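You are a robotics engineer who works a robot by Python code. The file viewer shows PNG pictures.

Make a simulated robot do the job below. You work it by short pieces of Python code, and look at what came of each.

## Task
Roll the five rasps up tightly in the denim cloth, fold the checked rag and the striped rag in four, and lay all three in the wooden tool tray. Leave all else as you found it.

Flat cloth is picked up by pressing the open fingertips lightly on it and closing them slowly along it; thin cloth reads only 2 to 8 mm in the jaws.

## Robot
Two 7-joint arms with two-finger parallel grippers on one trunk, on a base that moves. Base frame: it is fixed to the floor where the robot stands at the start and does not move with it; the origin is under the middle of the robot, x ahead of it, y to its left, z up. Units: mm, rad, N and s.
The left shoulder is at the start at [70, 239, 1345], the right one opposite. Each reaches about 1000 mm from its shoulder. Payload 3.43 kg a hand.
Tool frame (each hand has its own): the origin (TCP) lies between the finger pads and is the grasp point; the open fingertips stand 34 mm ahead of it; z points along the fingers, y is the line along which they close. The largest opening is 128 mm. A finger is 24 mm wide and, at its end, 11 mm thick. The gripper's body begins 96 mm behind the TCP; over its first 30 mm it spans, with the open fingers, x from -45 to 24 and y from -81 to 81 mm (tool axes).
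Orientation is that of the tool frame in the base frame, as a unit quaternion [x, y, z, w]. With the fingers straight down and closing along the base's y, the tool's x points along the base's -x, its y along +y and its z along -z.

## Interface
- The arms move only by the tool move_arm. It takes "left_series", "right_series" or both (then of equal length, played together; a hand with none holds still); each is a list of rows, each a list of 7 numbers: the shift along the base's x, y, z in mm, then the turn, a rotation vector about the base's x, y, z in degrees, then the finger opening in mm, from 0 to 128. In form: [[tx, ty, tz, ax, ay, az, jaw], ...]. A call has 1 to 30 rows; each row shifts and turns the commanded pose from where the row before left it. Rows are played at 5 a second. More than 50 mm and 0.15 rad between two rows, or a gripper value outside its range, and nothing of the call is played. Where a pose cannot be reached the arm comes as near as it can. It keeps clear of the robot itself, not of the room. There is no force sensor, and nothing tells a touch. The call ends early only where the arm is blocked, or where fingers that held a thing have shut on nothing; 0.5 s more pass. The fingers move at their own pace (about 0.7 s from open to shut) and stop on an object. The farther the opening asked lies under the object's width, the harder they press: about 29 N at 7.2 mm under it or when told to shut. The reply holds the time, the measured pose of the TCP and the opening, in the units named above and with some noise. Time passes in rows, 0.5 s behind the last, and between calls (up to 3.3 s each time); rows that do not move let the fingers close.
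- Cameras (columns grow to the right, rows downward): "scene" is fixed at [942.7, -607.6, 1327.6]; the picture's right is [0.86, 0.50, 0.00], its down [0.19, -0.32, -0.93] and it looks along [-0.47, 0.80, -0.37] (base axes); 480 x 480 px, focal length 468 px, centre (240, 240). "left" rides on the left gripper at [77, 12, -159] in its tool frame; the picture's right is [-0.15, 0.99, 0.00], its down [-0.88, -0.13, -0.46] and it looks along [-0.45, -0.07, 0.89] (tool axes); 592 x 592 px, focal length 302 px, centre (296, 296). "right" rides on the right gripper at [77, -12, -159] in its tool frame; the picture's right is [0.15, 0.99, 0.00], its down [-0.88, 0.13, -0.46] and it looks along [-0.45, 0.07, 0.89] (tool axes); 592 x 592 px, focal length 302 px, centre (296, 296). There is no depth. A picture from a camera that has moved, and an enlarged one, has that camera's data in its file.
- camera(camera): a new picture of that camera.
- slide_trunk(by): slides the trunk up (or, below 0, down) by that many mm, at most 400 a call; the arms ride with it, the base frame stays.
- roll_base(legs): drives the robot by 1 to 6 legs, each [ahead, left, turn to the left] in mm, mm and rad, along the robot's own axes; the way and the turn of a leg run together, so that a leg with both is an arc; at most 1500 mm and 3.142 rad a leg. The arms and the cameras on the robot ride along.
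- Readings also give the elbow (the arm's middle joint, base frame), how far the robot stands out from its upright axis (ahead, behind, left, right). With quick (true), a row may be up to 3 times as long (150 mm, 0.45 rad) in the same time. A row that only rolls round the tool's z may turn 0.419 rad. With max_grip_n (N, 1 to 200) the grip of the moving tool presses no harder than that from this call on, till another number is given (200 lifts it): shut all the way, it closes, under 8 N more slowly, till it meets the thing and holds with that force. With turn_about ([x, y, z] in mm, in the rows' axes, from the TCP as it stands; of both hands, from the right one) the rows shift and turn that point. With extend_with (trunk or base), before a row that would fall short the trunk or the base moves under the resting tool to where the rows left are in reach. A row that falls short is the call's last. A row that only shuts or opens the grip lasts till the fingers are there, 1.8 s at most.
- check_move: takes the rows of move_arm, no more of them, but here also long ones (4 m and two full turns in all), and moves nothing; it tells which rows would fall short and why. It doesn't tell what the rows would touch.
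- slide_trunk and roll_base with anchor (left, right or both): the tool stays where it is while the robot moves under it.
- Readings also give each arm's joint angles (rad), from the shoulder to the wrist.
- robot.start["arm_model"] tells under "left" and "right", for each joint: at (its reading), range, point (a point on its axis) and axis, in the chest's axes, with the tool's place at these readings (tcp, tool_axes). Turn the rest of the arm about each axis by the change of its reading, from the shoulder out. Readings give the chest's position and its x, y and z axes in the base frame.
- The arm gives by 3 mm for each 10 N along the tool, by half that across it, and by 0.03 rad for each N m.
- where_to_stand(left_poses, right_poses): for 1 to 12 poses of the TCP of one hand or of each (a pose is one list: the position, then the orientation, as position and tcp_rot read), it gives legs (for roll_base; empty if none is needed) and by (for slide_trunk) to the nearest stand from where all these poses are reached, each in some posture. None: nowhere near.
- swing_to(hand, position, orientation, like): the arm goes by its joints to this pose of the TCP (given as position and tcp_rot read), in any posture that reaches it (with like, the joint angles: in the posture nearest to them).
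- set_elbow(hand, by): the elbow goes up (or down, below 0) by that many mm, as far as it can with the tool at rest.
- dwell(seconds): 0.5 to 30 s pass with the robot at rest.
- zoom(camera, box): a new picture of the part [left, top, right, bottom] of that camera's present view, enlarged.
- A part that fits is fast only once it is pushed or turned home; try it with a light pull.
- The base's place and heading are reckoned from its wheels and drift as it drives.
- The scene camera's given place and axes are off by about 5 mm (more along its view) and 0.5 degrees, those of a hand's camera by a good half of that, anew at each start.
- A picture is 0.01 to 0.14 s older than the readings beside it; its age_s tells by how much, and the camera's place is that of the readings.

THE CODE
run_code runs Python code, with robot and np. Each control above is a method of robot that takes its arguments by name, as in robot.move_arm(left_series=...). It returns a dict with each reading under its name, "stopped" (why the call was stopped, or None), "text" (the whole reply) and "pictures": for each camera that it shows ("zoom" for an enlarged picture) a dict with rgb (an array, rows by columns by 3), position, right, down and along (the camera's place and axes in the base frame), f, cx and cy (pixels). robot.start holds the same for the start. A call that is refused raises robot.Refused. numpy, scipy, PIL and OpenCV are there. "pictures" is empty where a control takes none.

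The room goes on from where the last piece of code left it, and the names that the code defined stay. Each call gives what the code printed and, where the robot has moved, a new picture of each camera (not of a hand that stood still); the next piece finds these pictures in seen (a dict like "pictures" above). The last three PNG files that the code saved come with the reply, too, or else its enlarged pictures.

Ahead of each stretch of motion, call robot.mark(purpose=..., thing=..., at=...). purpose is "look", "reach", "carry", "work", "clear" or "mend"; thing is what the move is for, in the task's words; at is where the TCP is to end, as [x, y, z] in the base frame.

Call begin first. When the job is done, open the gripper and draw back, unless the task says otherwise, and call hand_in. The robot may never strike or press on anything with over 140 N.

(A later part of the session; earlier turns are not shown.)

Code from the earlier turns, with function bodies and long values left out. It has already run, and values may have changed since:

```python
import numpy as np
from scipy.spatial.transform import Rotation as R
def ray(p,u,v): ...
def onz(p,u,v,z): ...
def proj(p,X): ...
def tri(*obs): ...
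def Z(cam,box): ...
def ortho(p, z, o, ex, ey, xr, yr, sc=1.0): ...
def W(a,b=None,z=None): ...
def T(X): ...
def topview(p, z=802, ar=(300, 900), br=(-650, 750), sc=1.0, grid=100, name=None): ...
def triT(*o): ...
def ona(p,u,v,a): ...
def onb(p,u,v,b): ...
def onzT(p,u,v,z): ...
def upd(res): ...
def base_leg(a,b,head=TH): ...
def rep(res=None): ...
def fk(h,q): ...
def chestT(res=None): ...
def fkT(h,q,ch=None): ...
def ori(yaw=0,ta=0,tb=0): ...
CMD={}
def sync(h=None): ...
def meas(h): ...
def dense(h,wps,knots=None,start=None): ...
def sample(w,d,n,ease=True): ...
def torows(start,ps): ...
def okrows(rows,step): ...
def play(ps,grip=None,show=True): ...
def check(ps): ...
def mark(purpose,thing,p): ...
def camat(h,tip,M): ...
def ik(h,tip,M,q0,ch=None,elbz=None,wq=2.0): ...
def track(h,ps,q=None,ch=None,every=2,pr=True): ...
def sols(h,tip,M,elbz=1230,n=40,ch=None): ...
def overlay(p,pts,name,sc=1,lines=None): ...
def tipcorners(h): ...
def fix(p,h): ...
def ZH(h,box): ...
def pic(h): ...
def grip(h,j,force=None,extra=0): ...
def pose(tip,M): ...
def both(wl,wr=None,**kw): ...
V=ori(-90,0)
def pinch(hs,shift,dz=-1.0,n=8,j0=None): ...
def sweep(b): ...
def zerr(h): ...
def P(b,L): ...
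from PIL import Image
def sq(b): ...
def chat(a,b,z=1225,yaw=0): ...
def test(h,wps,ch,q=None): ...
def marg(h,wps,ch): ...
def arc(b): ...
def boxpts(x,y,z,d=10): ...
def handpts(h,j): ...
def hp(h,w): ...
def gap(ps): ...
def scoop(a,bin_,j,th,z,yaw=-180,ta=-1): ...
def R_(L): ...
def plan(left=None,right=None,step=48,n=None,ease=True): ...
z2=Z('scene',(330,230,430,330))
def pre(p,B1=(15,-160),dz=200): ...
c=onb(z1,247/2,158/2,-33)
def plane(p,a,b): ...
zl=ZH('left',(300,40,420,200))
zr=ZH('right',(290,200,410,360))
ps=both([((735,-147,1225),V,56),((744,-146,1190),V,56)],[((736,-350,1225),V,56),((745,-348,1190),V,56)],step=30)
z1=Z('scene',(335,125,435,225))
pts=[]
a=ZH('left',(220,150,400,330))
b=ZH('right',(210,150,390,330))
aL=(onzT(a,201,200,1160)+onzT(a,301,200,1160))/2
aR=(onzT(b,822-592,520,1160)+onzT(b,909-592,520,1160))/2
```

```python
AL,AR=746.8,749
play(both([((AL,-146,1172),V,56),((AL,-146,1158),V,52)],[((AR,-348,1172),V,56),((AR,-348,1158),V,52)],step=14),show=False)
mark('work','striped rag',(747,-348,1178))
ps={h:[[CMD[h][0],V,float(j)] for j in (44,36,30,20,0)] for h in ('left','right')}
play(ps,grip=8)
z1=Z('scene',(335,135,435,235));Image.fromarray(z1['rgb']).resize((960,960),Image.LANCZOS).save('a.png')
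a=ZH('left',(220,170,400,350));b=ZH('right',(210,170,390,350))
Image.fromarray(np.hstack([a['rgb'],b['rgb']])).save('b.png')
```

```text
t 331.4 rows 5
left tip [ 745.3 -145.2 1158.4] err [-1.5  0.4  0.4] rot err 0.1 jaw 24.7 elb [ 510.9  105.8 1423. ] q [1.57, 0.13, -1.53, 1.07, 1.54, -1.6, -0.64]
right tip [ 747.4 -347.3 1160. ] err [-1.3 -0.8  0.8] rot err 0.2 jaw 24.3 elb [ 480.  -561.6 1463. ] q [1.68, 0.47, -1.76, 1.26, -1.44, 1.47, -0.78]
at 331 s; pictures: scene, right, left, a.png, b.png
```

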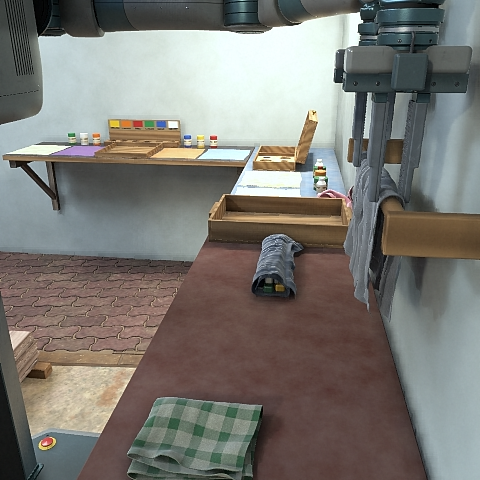

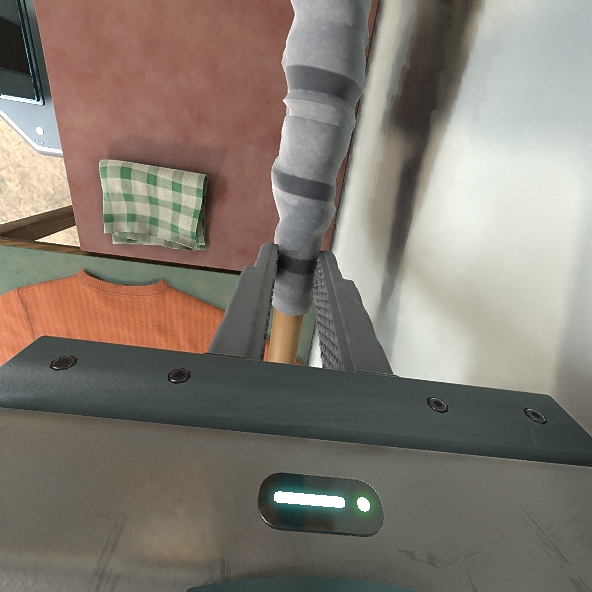

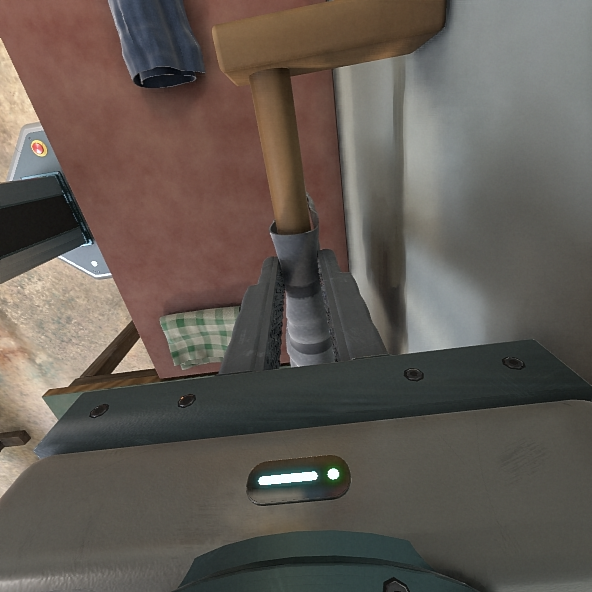

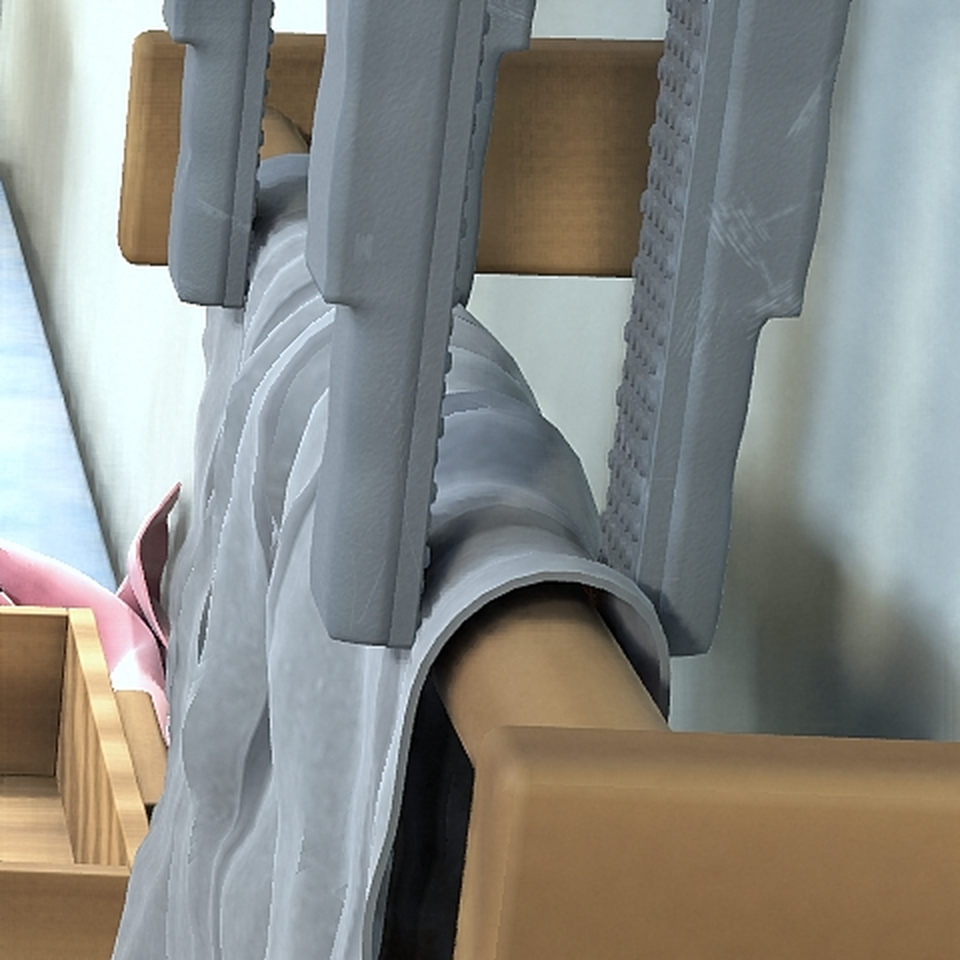

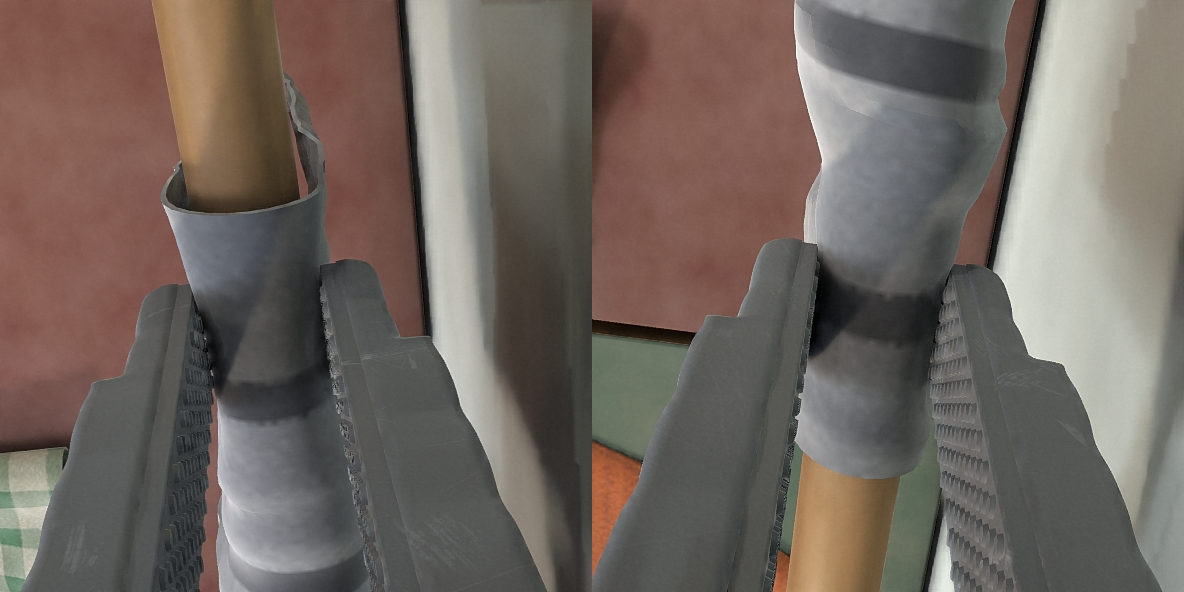

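```python
ps={h:[[CMD[h][0]+[0,0,d],V,0.] for d in (3,6,8,10,12,13.5,15,16.5,18,18)] for h in ('left','right')}
play(ps)
z1=Z('scene',(335,135,435,235));Image.fromarray(z1['rgb']).resize((960,960),Image.LANCZOS).save('a.png')
a=ZH('left',(220,170,400,350));b=ZH('right',(210,170,390,350))
Image.fromarray(np.hstack([a['rgb'],b['rgb']])).save('b.png')
```

```text
t 334.1 rows 10
left tip [ 745.4 -145.4 1178.1] err [-1.4  0.2  2.1] rot err 0.1 jaw 2.7 elb [ 510.9  105.8 1434. ] q [1.58, 0.13, -1.52, 1.07, 1.55, -1.62, -0.64]
right tip [ 747.2 -347.5 1177.5] err [-1.5 -1.   0.3] rot err 0.3 jaw 2.7 elb [ 479.5 -560.3 1476. ] q [1.71, 0.46, -1.77, 1.26, -1.41, 1.48, -0.79]
at 335 s; pictures: scene, right, left, a.png, b.png
```

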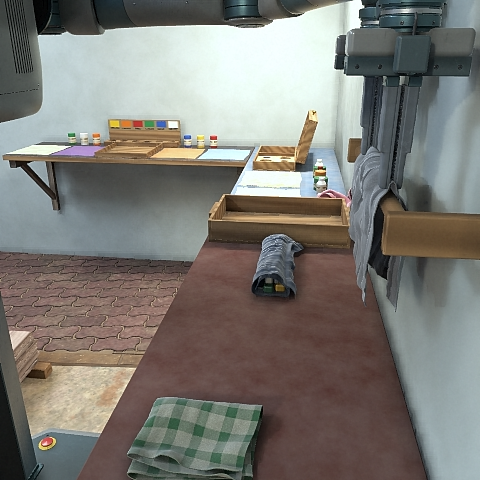

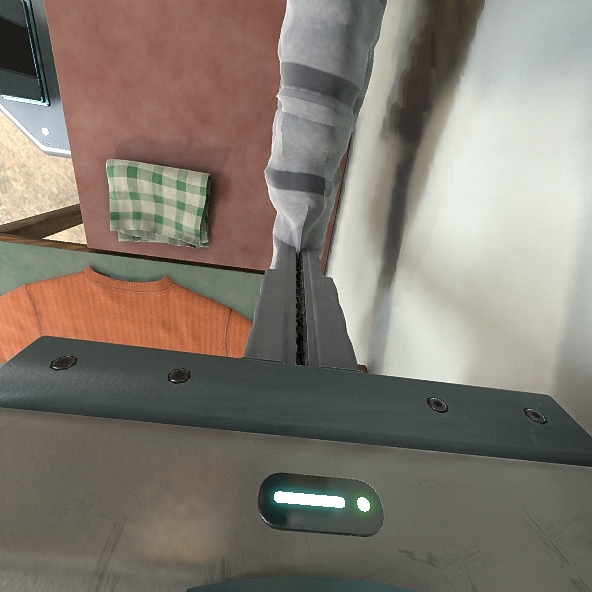

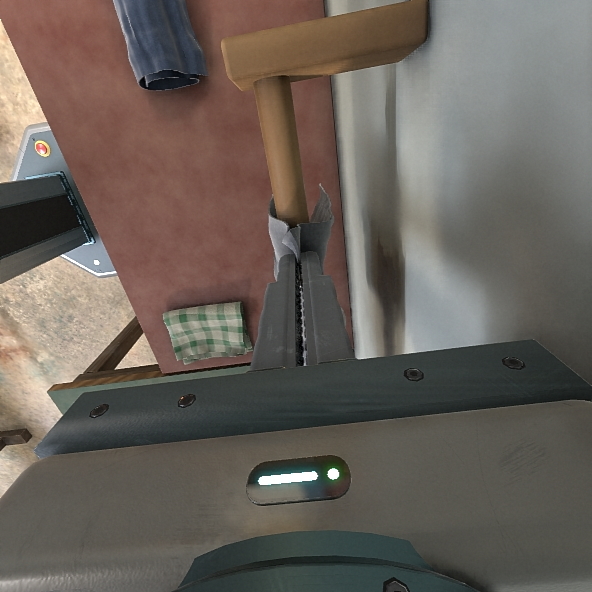

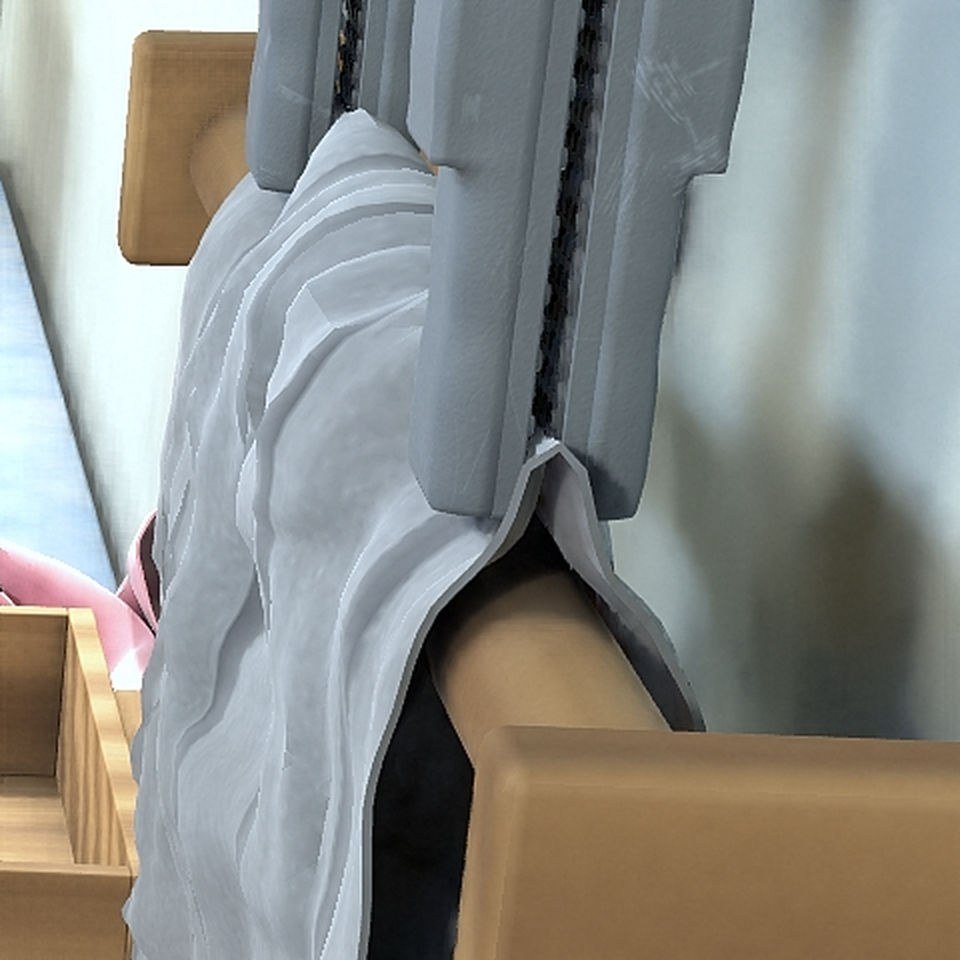

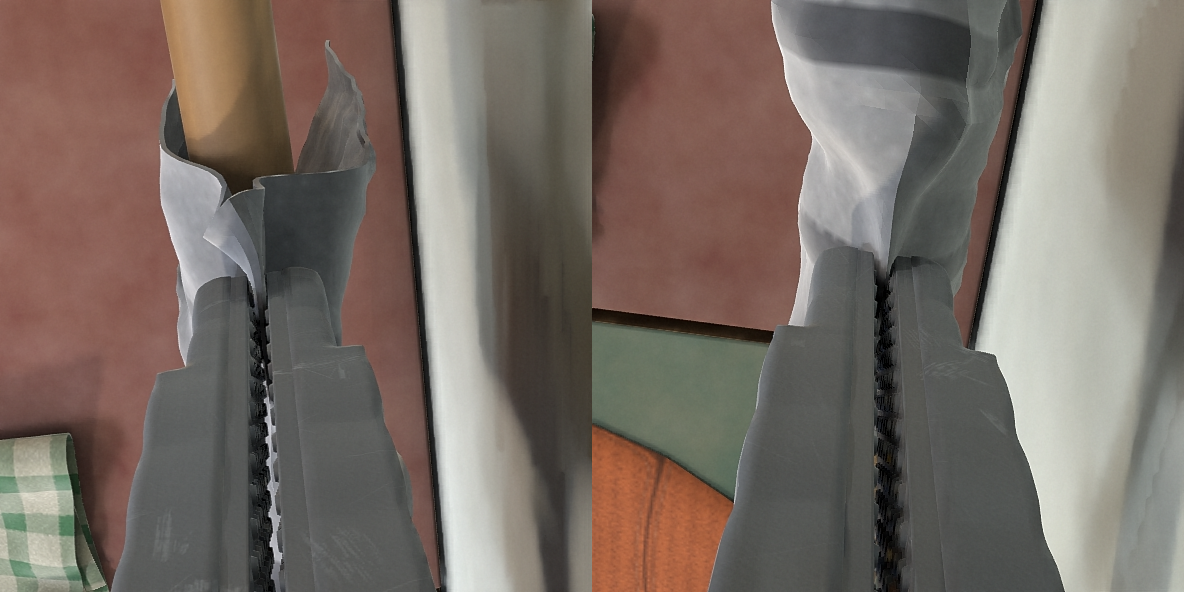

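```python
mark('carry','striped rag',(660,-260,985))
def pth(b,a0): return [((a0-6,b,1240),ori(-90,5),0),((715,b,1330),ori(-90,12),0),((665,b+15,1345),ori(-90,15),0),((635,b+50,1290),ori(-90,15),0),((655,b+88,1190),ori(-90,15),0)]
ps=both(pth(-146,AL),pth(-349,AR),step=32);check(ps)
play(ps,grip=200)
```

```text
17 rows: every row is in reach
t 339.4 rows 17
left tip [ 653.7  -56.8 1190.9] err [-1.3  0.8  0.9] rot err 0.2 jaw 2.7 elb [ 471.3  263.1 1438. ] q [1.59, 0.51, -1.53, 1.86, 1.35, -1.56, -0.23]
right tip [ 653.  -259.4 1191.6] err [-1.7  0.1  0.4] rot err 0.2 jaw 2.3 elb [ 468. -575. 1505.] q [1.79, 0.5, -1.79, 1.87, -1.68, 1.36, -0.18]
at 339 s; pictures: scene, right, left
```

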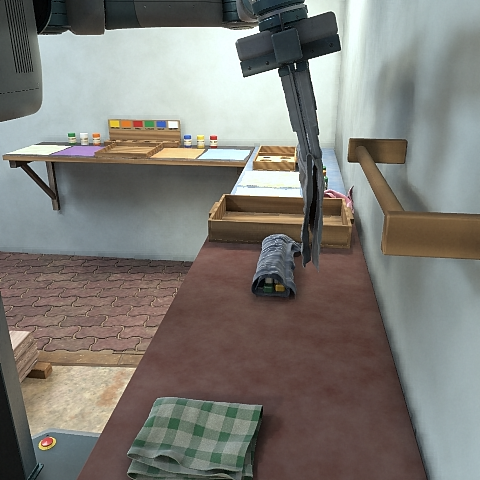

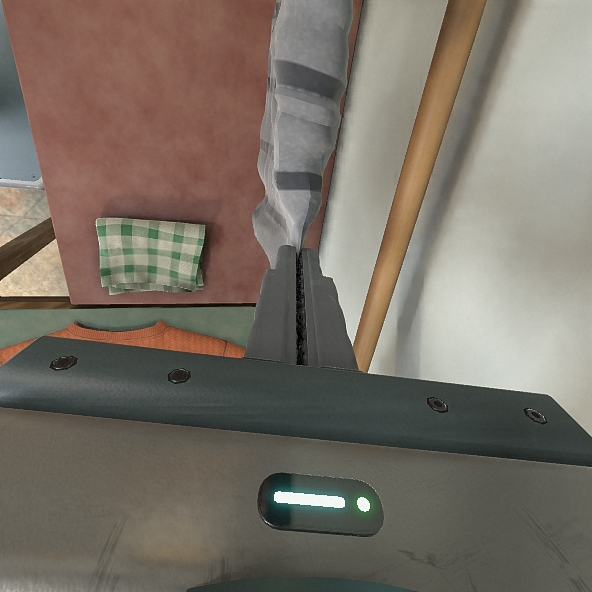

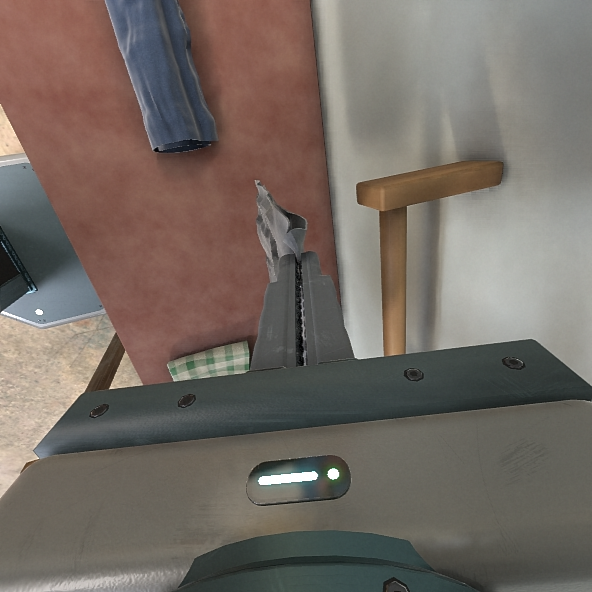

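```python
c0={h:CMD[h][0].copy() for h in CMD}
upd(robot.slide_trunk(by=-200));sync();rep()
z1=Z('scene',(235,240,385,390));Image.fromarray(z1['rgb']).resize((960,960),Image.LANCZOS).save('a.png')
```

```text
t 345.5 stopped None
left T [ 644.8  -57.3 1025.1] jaw 2.7 x [-0.0, 1.0, 0.0] z [0.26, 0.0, -0.97] elb [ 470.9  262.2 1241. ] q [1.6, 0.51, -1.54, 1.86, 1.35, -1.55, -0.23]
right T [ 644.4 -259.4 1026.5] jaw 2.3 x [0.0, 1.0, -0.0] z [0.26, -0.0, -0.97] elb [ 468.  -575.  1307.9] q [1.8, 0.5, -1.8, 1.87, -1.68, 1.35, -0.18]
base [  13.6 -160.4] 0.004 chest z 1227.3
at 346 s; pictures: scene, right, left, a.png
```

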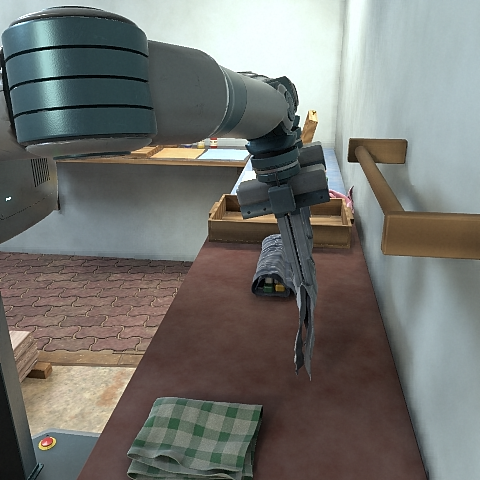

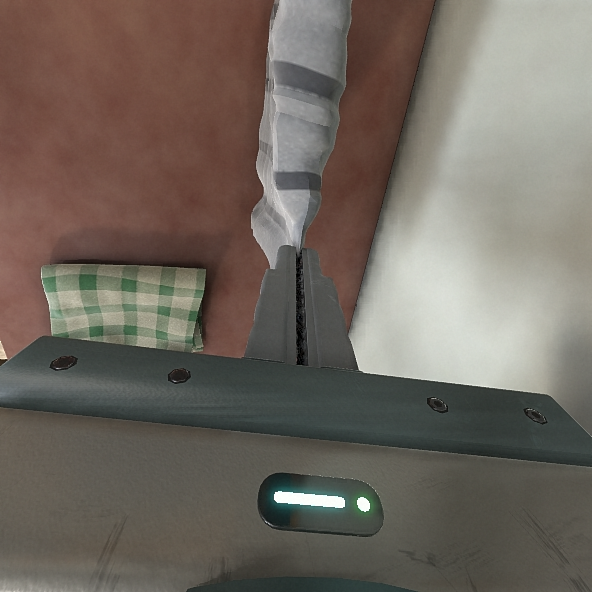

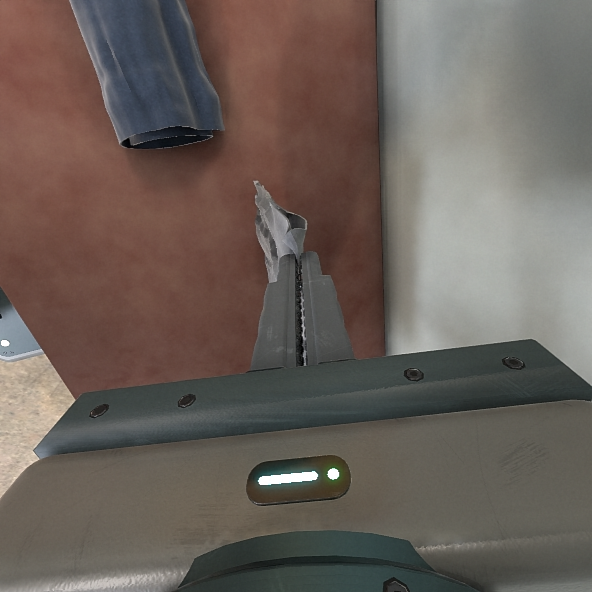

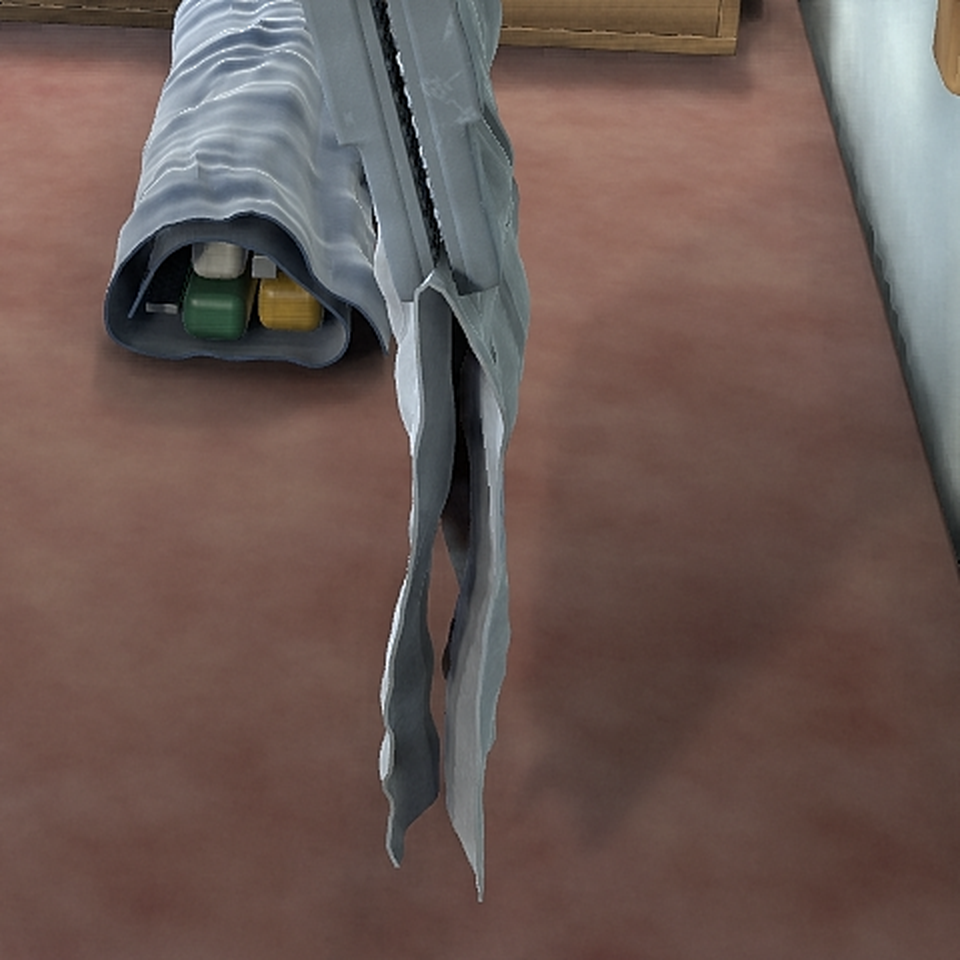

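```python
mark('carry','striped rag',(475,-261,816))
def pth(b): return [((652,b,968),ori(-90,16),0),((625,b,947),ori(-90,18),0),((572,b,900),ori(-90,21),0),((515,b,849),ori(-90,24),0),((475,b,816),ori(-90,25),0)]
ps=both(pth(-58),pth(-261.5),step=26);check(ps)
play(ps)
pl=pic('left');pr=pic('right')
topview(pl,z=805,ar=(400,700),br=(-200,40),sc=3.2,grid=20,name='l.png')
topview(pr,z=805,ar=(400,700),br=(-360,-120),sc=3.2,grid=20,name='r.png')
z1=Z('scene',(170,270,320,420));Image.fromarray(z1['rgb']).resize((960,960),Image.LANCZOS).save('a.png')
```

```text
13 rows: every row is in reach
t 349.3 rows 13
left tip [474.2 -57.5 815. ] err [-0.8  0.1 -1. ] rot err 0.2 jaw 2.7 elb [ 445.9  267.2 1096. ] q [1.25, 0.52, -1.82, 2.4, 0.67, -1.67, 0.34]
right tip [ 474.5 -260.   815.7] err [-0.2 -0.  -1.5] rot err 0.2 jaw 2.3 elb [ 476.9 -561.4 1163. ] q [1.45, 0.46, -2.05, 2.4, -2.44, 1.52, 0.53]
at 349 s; pictures: scene, right, left, l.png, r.png, a.png
```

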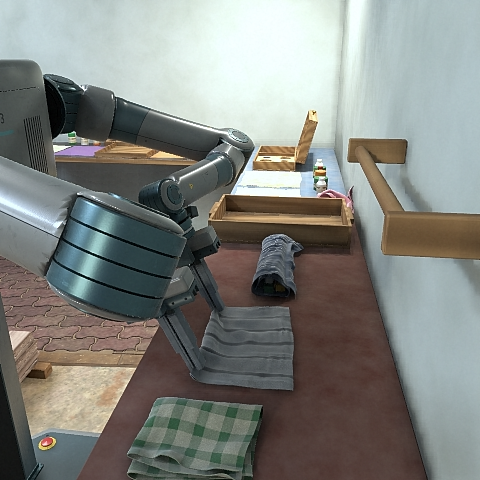

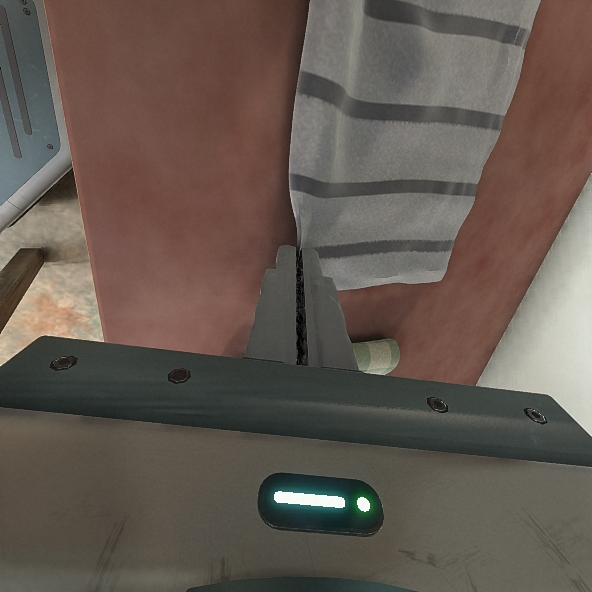

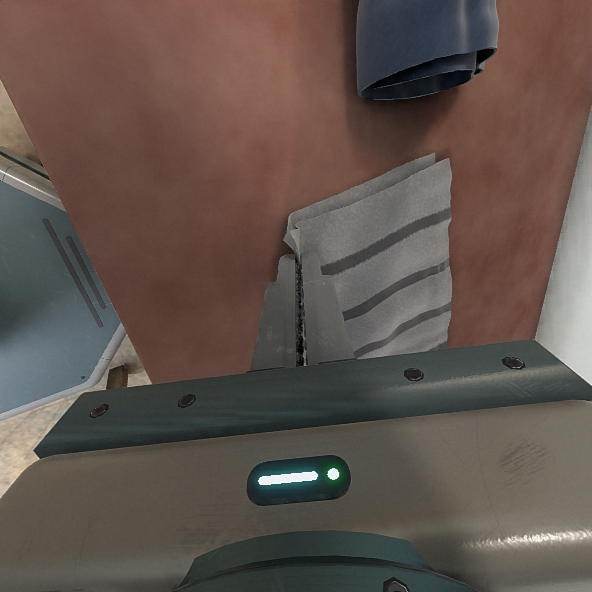

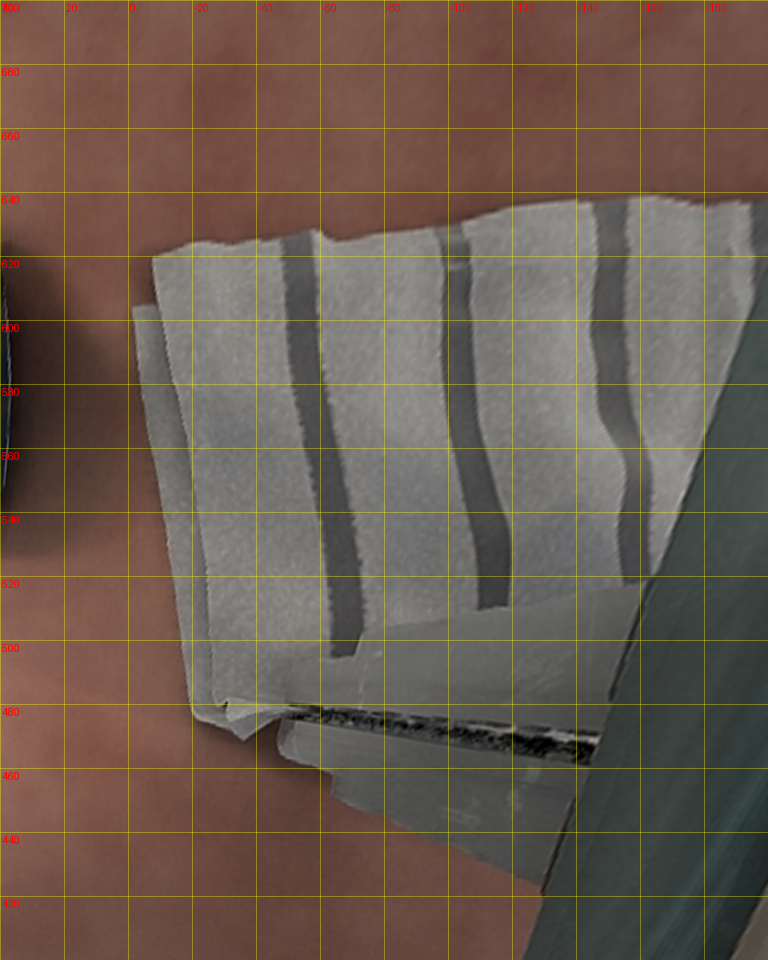

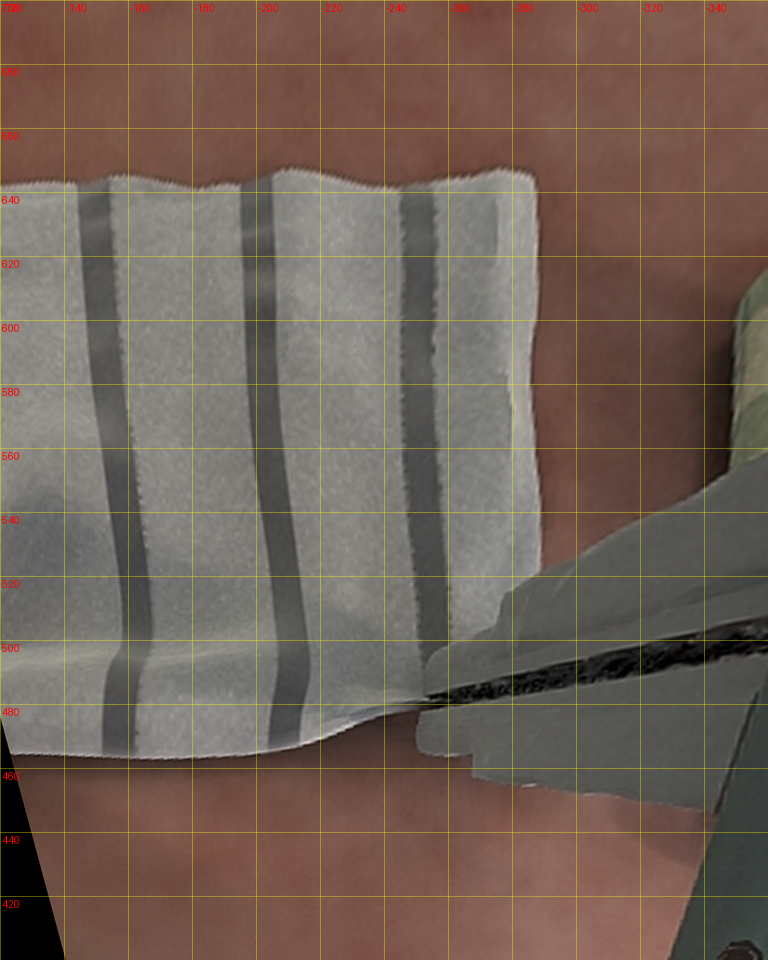

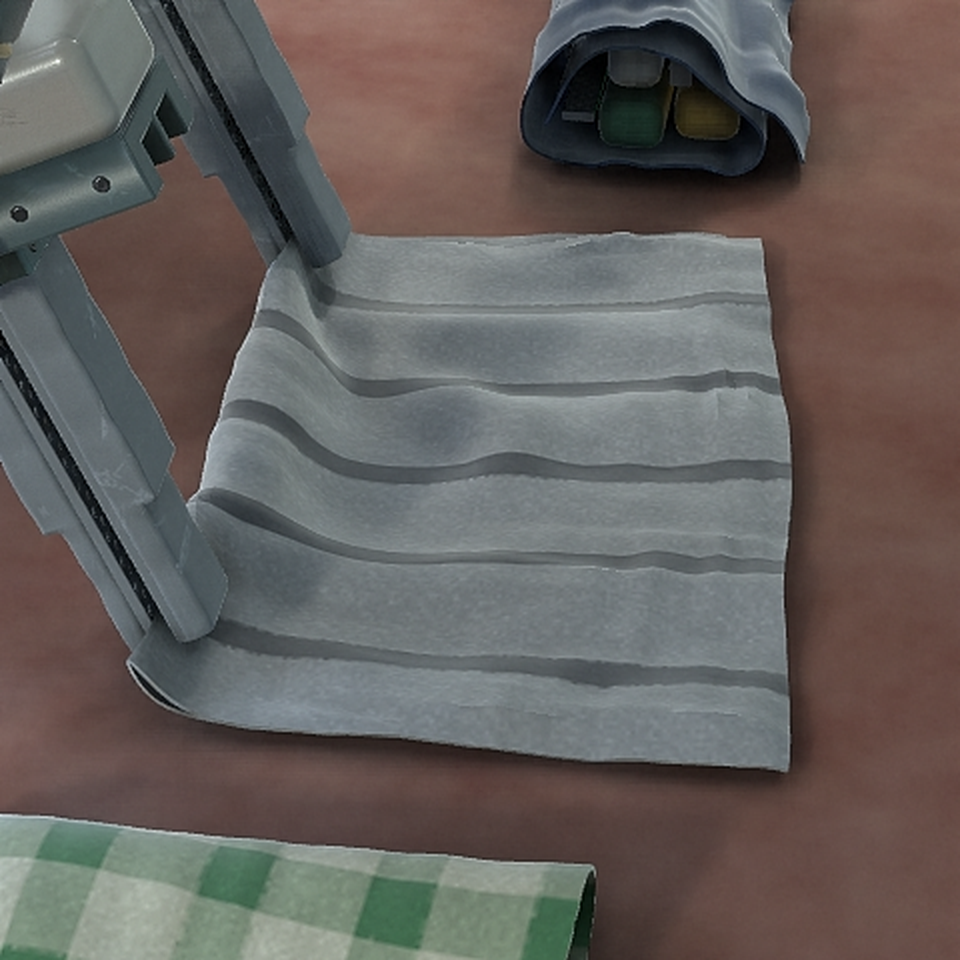

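```python
mark('clear','striped rag',(435,-261,860))
def pth(b): return [((462,b,816),ori(-90,18),28),((436,b,815),ori(-90,6),34),((432,b,835),ori(-90,3),36),((445,b,865),ori(-90,2),36)]
ps=both(pth(-58),pth(-261.5),step=16);check(ps)
play(ps)
pl=pic('left');pr=pic('right')
topview(pl,z=805,ar=(400,700),br=(-200,40),sc=3.2,grid=20,name='l.png')
topview(pr,z=805,ar=(400,700),br=(-360,-120),sc=3.2,grid=20,name='r.png')
z1=Z('scene',(160,270,310,420));Image.fromarray(z1['rgb']).resize((960,960),Image.LANCZOS).save('a.png')
```

```text
14 rows: every row is in reach
t 352.6 rows 14
left tip [444.4 -57.4 863.5] err [-0.6  0.2 -1.5] rot err 0.2 jaw 35.0 elb [ 455.4  279.5 1150. ] q [1.38, 0.56, -1.64, 2.29, 1.29, -1.56, 0.17]
right tip [ 444.4 -260.3  863.8] err [-0.3 -0.3 -2.4] rot err 0.1 jaw 34.6 elb [ 471.4 -585.1 1223. ] q [1.59, 0.52, -1.89, 2.29, -1.81, 1.34, 0.23]
at 353 s; pictures: scene, right, left, l.png, r.png, a.png
```

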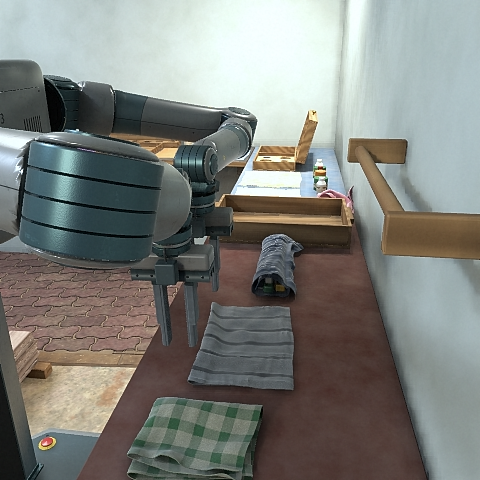

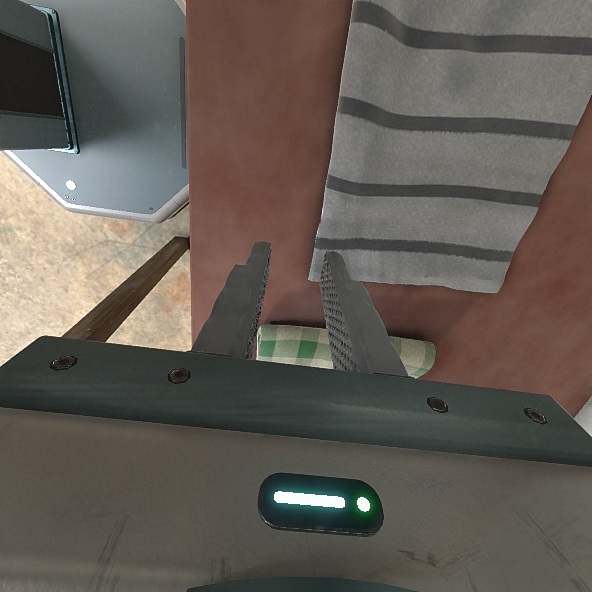

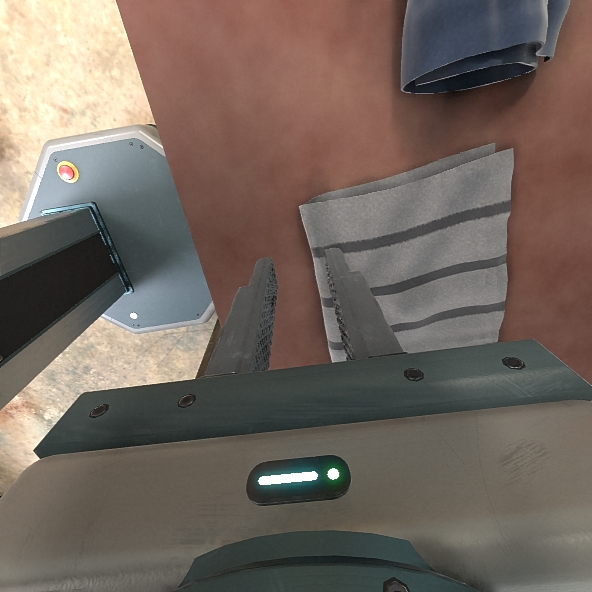

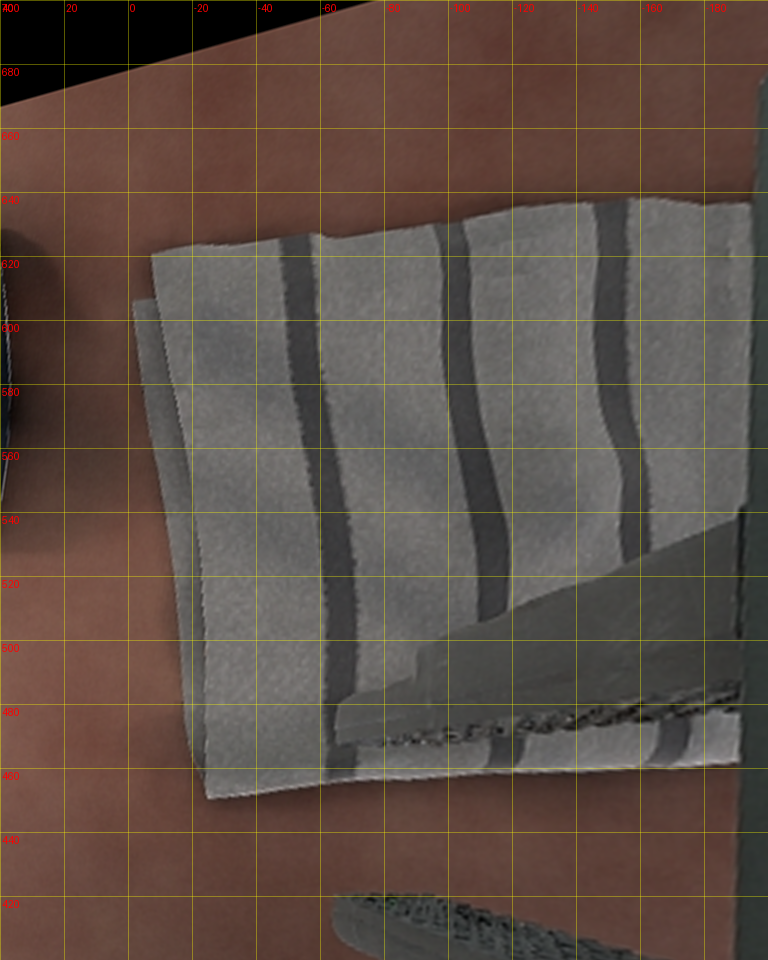

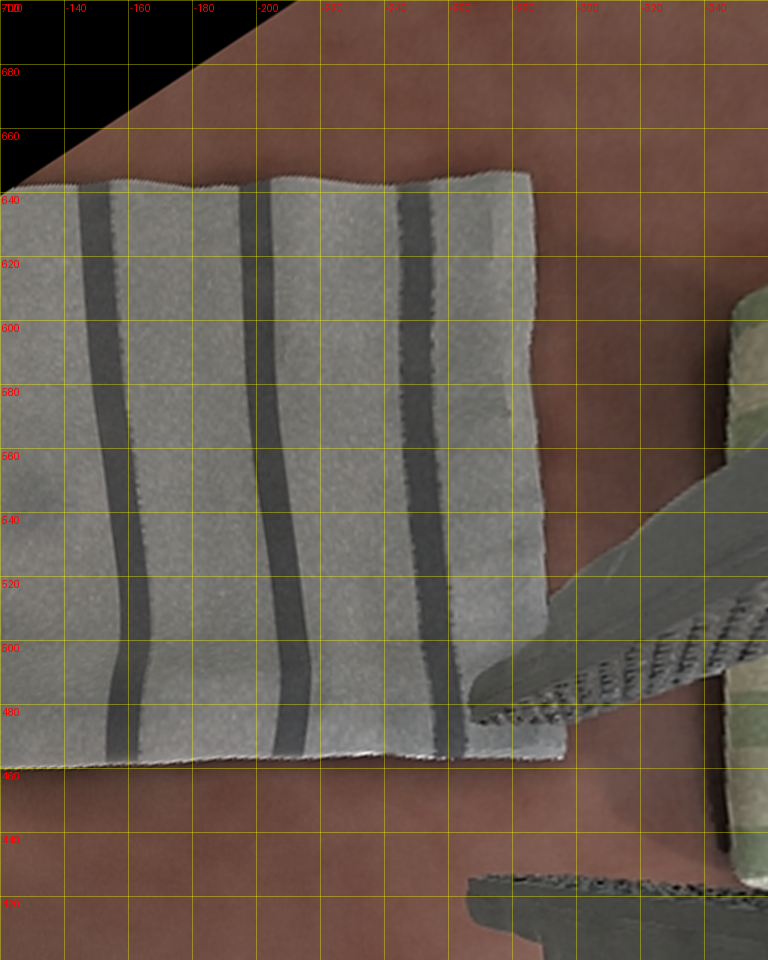

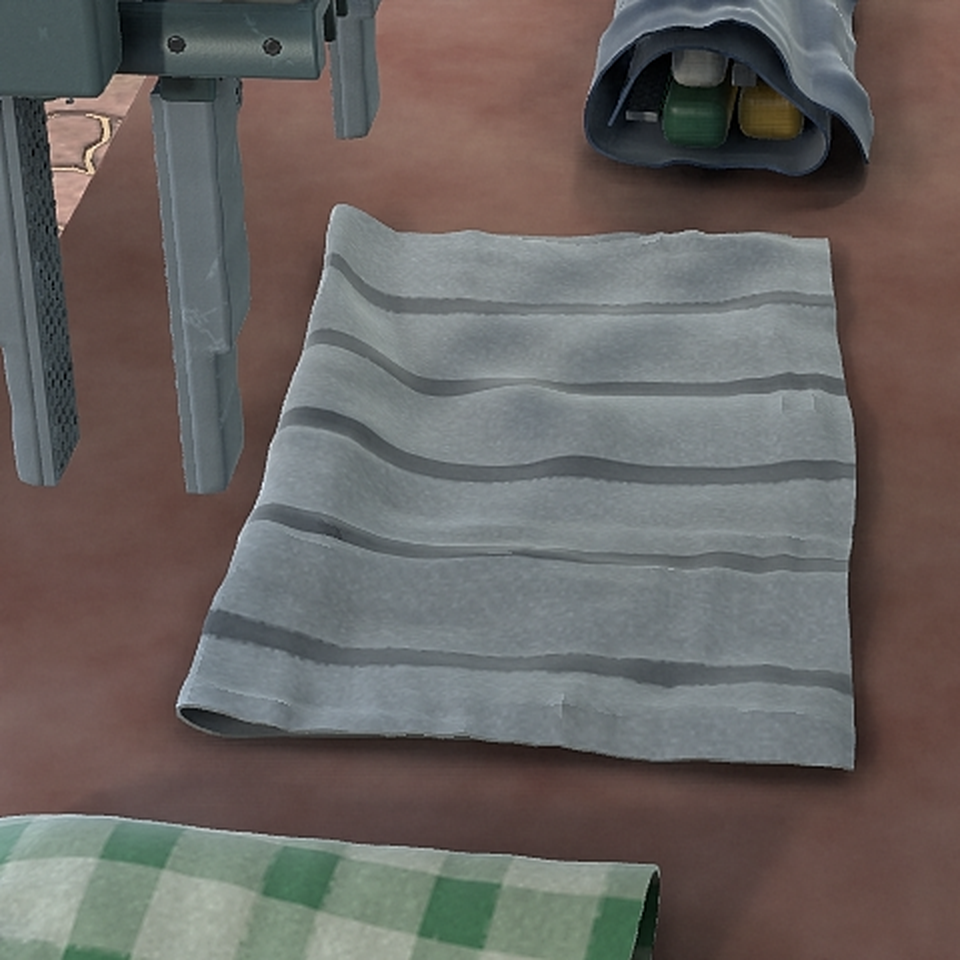

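```python
def Rz(d): return R.from_rotvec([0,0,np.radians(d)]).as_matrix()
def scoop2(pin,j,th,yaw,ta,rot):
    "pin: inner finger's pad edge; outer finger toward +b (turned by rot)"
    u=Rz(rot)@np.array([0,np.cos(np.radians(th)),-np.sin(np.radians(th))])
    return (np.array(pin,float)+u*j/2,Rz(rot)@ori(yaw,ta,-th),j)
PLn=(478,-55);PRn=(597,-40)
sL=lambda j,th,z:scoop2((*PLn,z),j,th,0,5,5)
sR=lambda j,th,z:scoop2((*PRn,z),j,th,-180,-2,7)
wl=[((450,-48,872),ori(-55,3),40),((465,-38,862),ori(-10,5),42),sL(42,2.9,845),sL(42,2.9,828)]
wr=[((560,-230,872),ori(-130,-1),40),((594,-100,866),ori(-168,-2),42),sR(42,2.9,845),sR(42,2.9,822)]
ps=both(wl,wr,step=42);print(gap(ps));check(ps)
print('max a',max(hp(h,w)[:,0].max() for h in ps for w in ps[h]),'near rod',min(np.hypot(*(hp('right',w)[:,[0,2]]-[746,1160]).T).min() for w in ps['right']))
```

```text
[42, 38, 42, 58, 79, 95, 96, 96, 93, 83, 71, 63, 59, 58, 44, 38, 38, 39]
18 rows: every row is in reach
max a 710.4330037197443 near rod 79.63767533316391
at 353 s; pictures: scene
```

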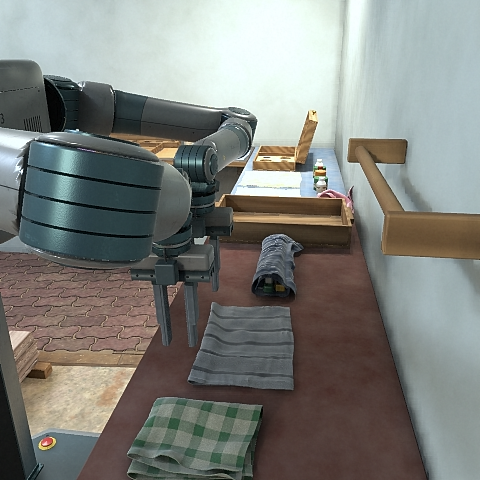

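```python
mark('reach','striped rag',(595,-19,803))
play(ps)
pl=pic('left');pr=pic('right')
topview(pl,z=803,ar=(430,640),br=(-120,50),sc=4.5,grid=10,name='l.png')
topview(pr,z=803,ar=(480,660),br=(-120,50),sc=4.5,grid=10,name='r.png')
```

```text
t 357.4 rows 18
left tip [475.6 -33.5 825.1] err [-0.6  0.2 -1.9] rot err 0.4 jaw 41.0 elb [ 415.   312.5 1086. ] q [1.16, 0.64, -1.5, 2.24, 1.12, -1.6, 1.65]
right tip [594.  -18.2 819.8] err [-0.2 -0.5 -2.4] rot err 0.5 jaw 40.3 elb [ 502.6 -317.5 1175.9] q [1.47, -0.12, -1.81, 1.25, -1.59, 1.39, 1.25]
at 357 s; pictures: scene, right, left, l.png, r.png
```

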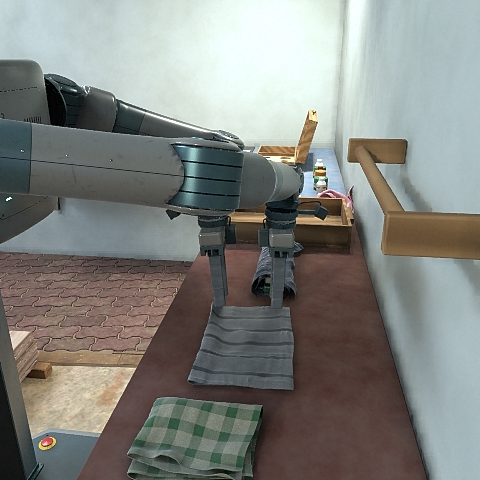

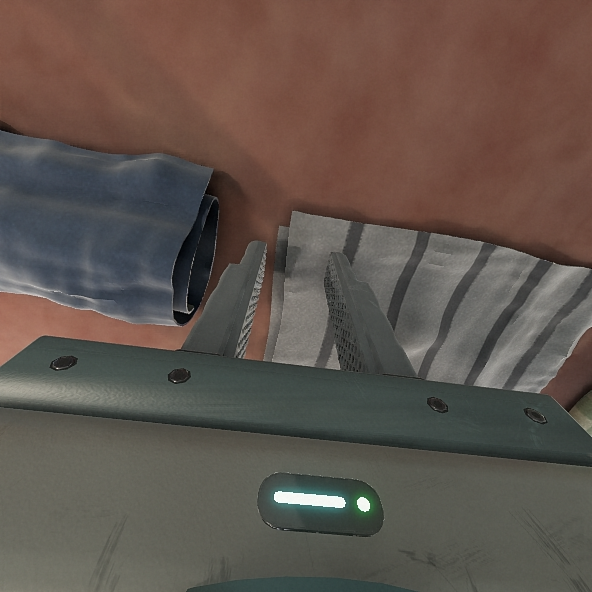

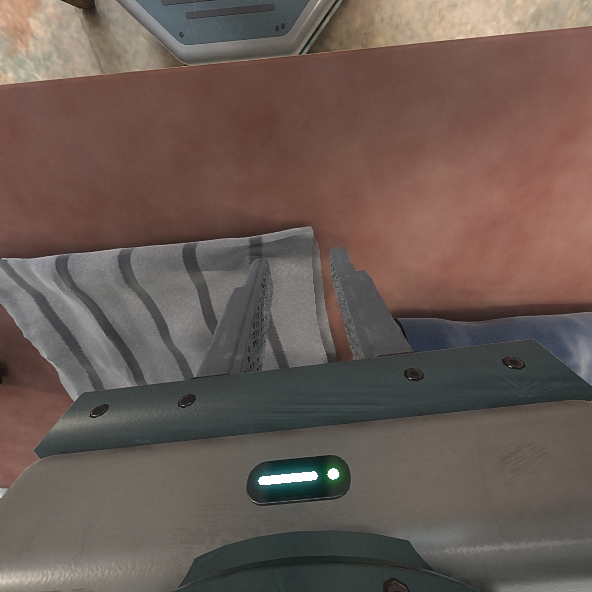

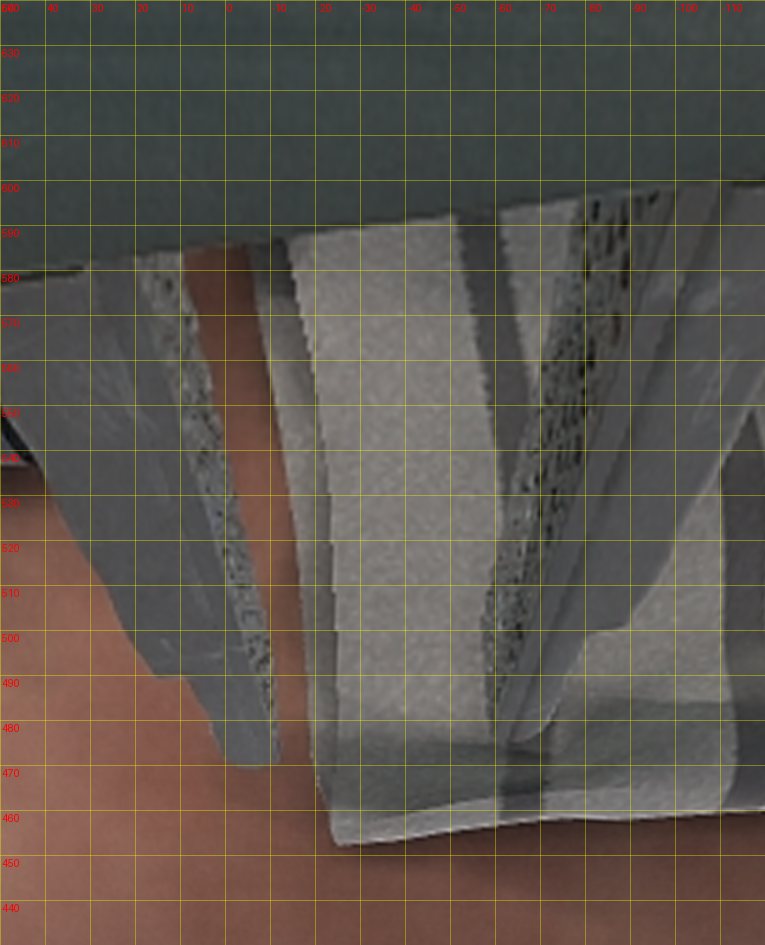

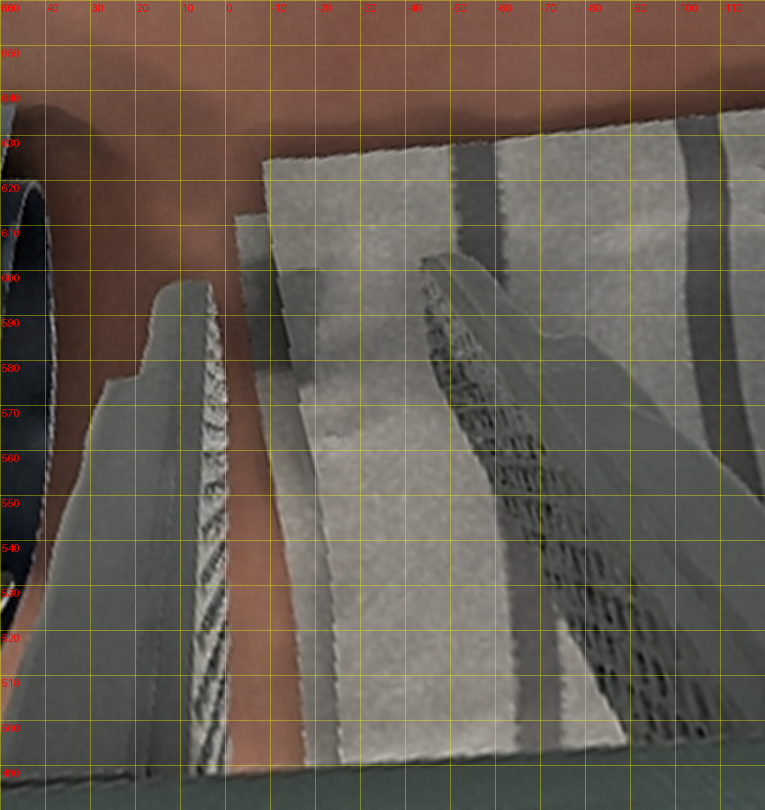

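```python
def tilt(h):
    p,M=meas(h);y=M[:,1]*np.sign(M[1,1]);return round(float(np.degrees(np.arcsin(-y[2]))),2)
print('tilts',tilt('left'),tilt('right'))
PLn=(477,-59);PRn=(599,-45)
dL,dR=1.9,1.2
ps=both([sL(44,2.8,814+dL),sL(44,2.8,807+dL),sL(44,2.8,801.8+dL)],[sR(46,2.7,812+dR),sR(46,2.7,806+dR),sR(46,2.7,801.2+dR)],n=5)
play(ps);print('tilts',tilt('left'),tilt('right'))
a=ZH('left',(235,200,385,350));b=ZH('right',(235,190,385,340))
Image.fromarray(np.hstack([a['rgb'],b['rgb']])).save('b.png')
```

```text
tilts 2.61 3.28
t 358.7 rows 5
left tip [475.  -36.7 802.7] err [-0.1  0.1  0. ] rot err 0.4 jaw 44.1 elb [ 411.2  308.7 1072. ] q [1.13, 0.64, -1.52, 2.21, 1.07, -1.57, 1.64]
right tip [596.2 -21.5 802. ] err [ 0.3 -0.8 -0.6] rot err 0.3 jaw 44.5 elb [ 501.8 -319.4 1164. ] q [1.44, -0.11, -1.82, 1.23, -1.6, 1.36, 1.24]
tilts 2.72 2.92
at 359 s; pictures: scene, right, left, b.png
```

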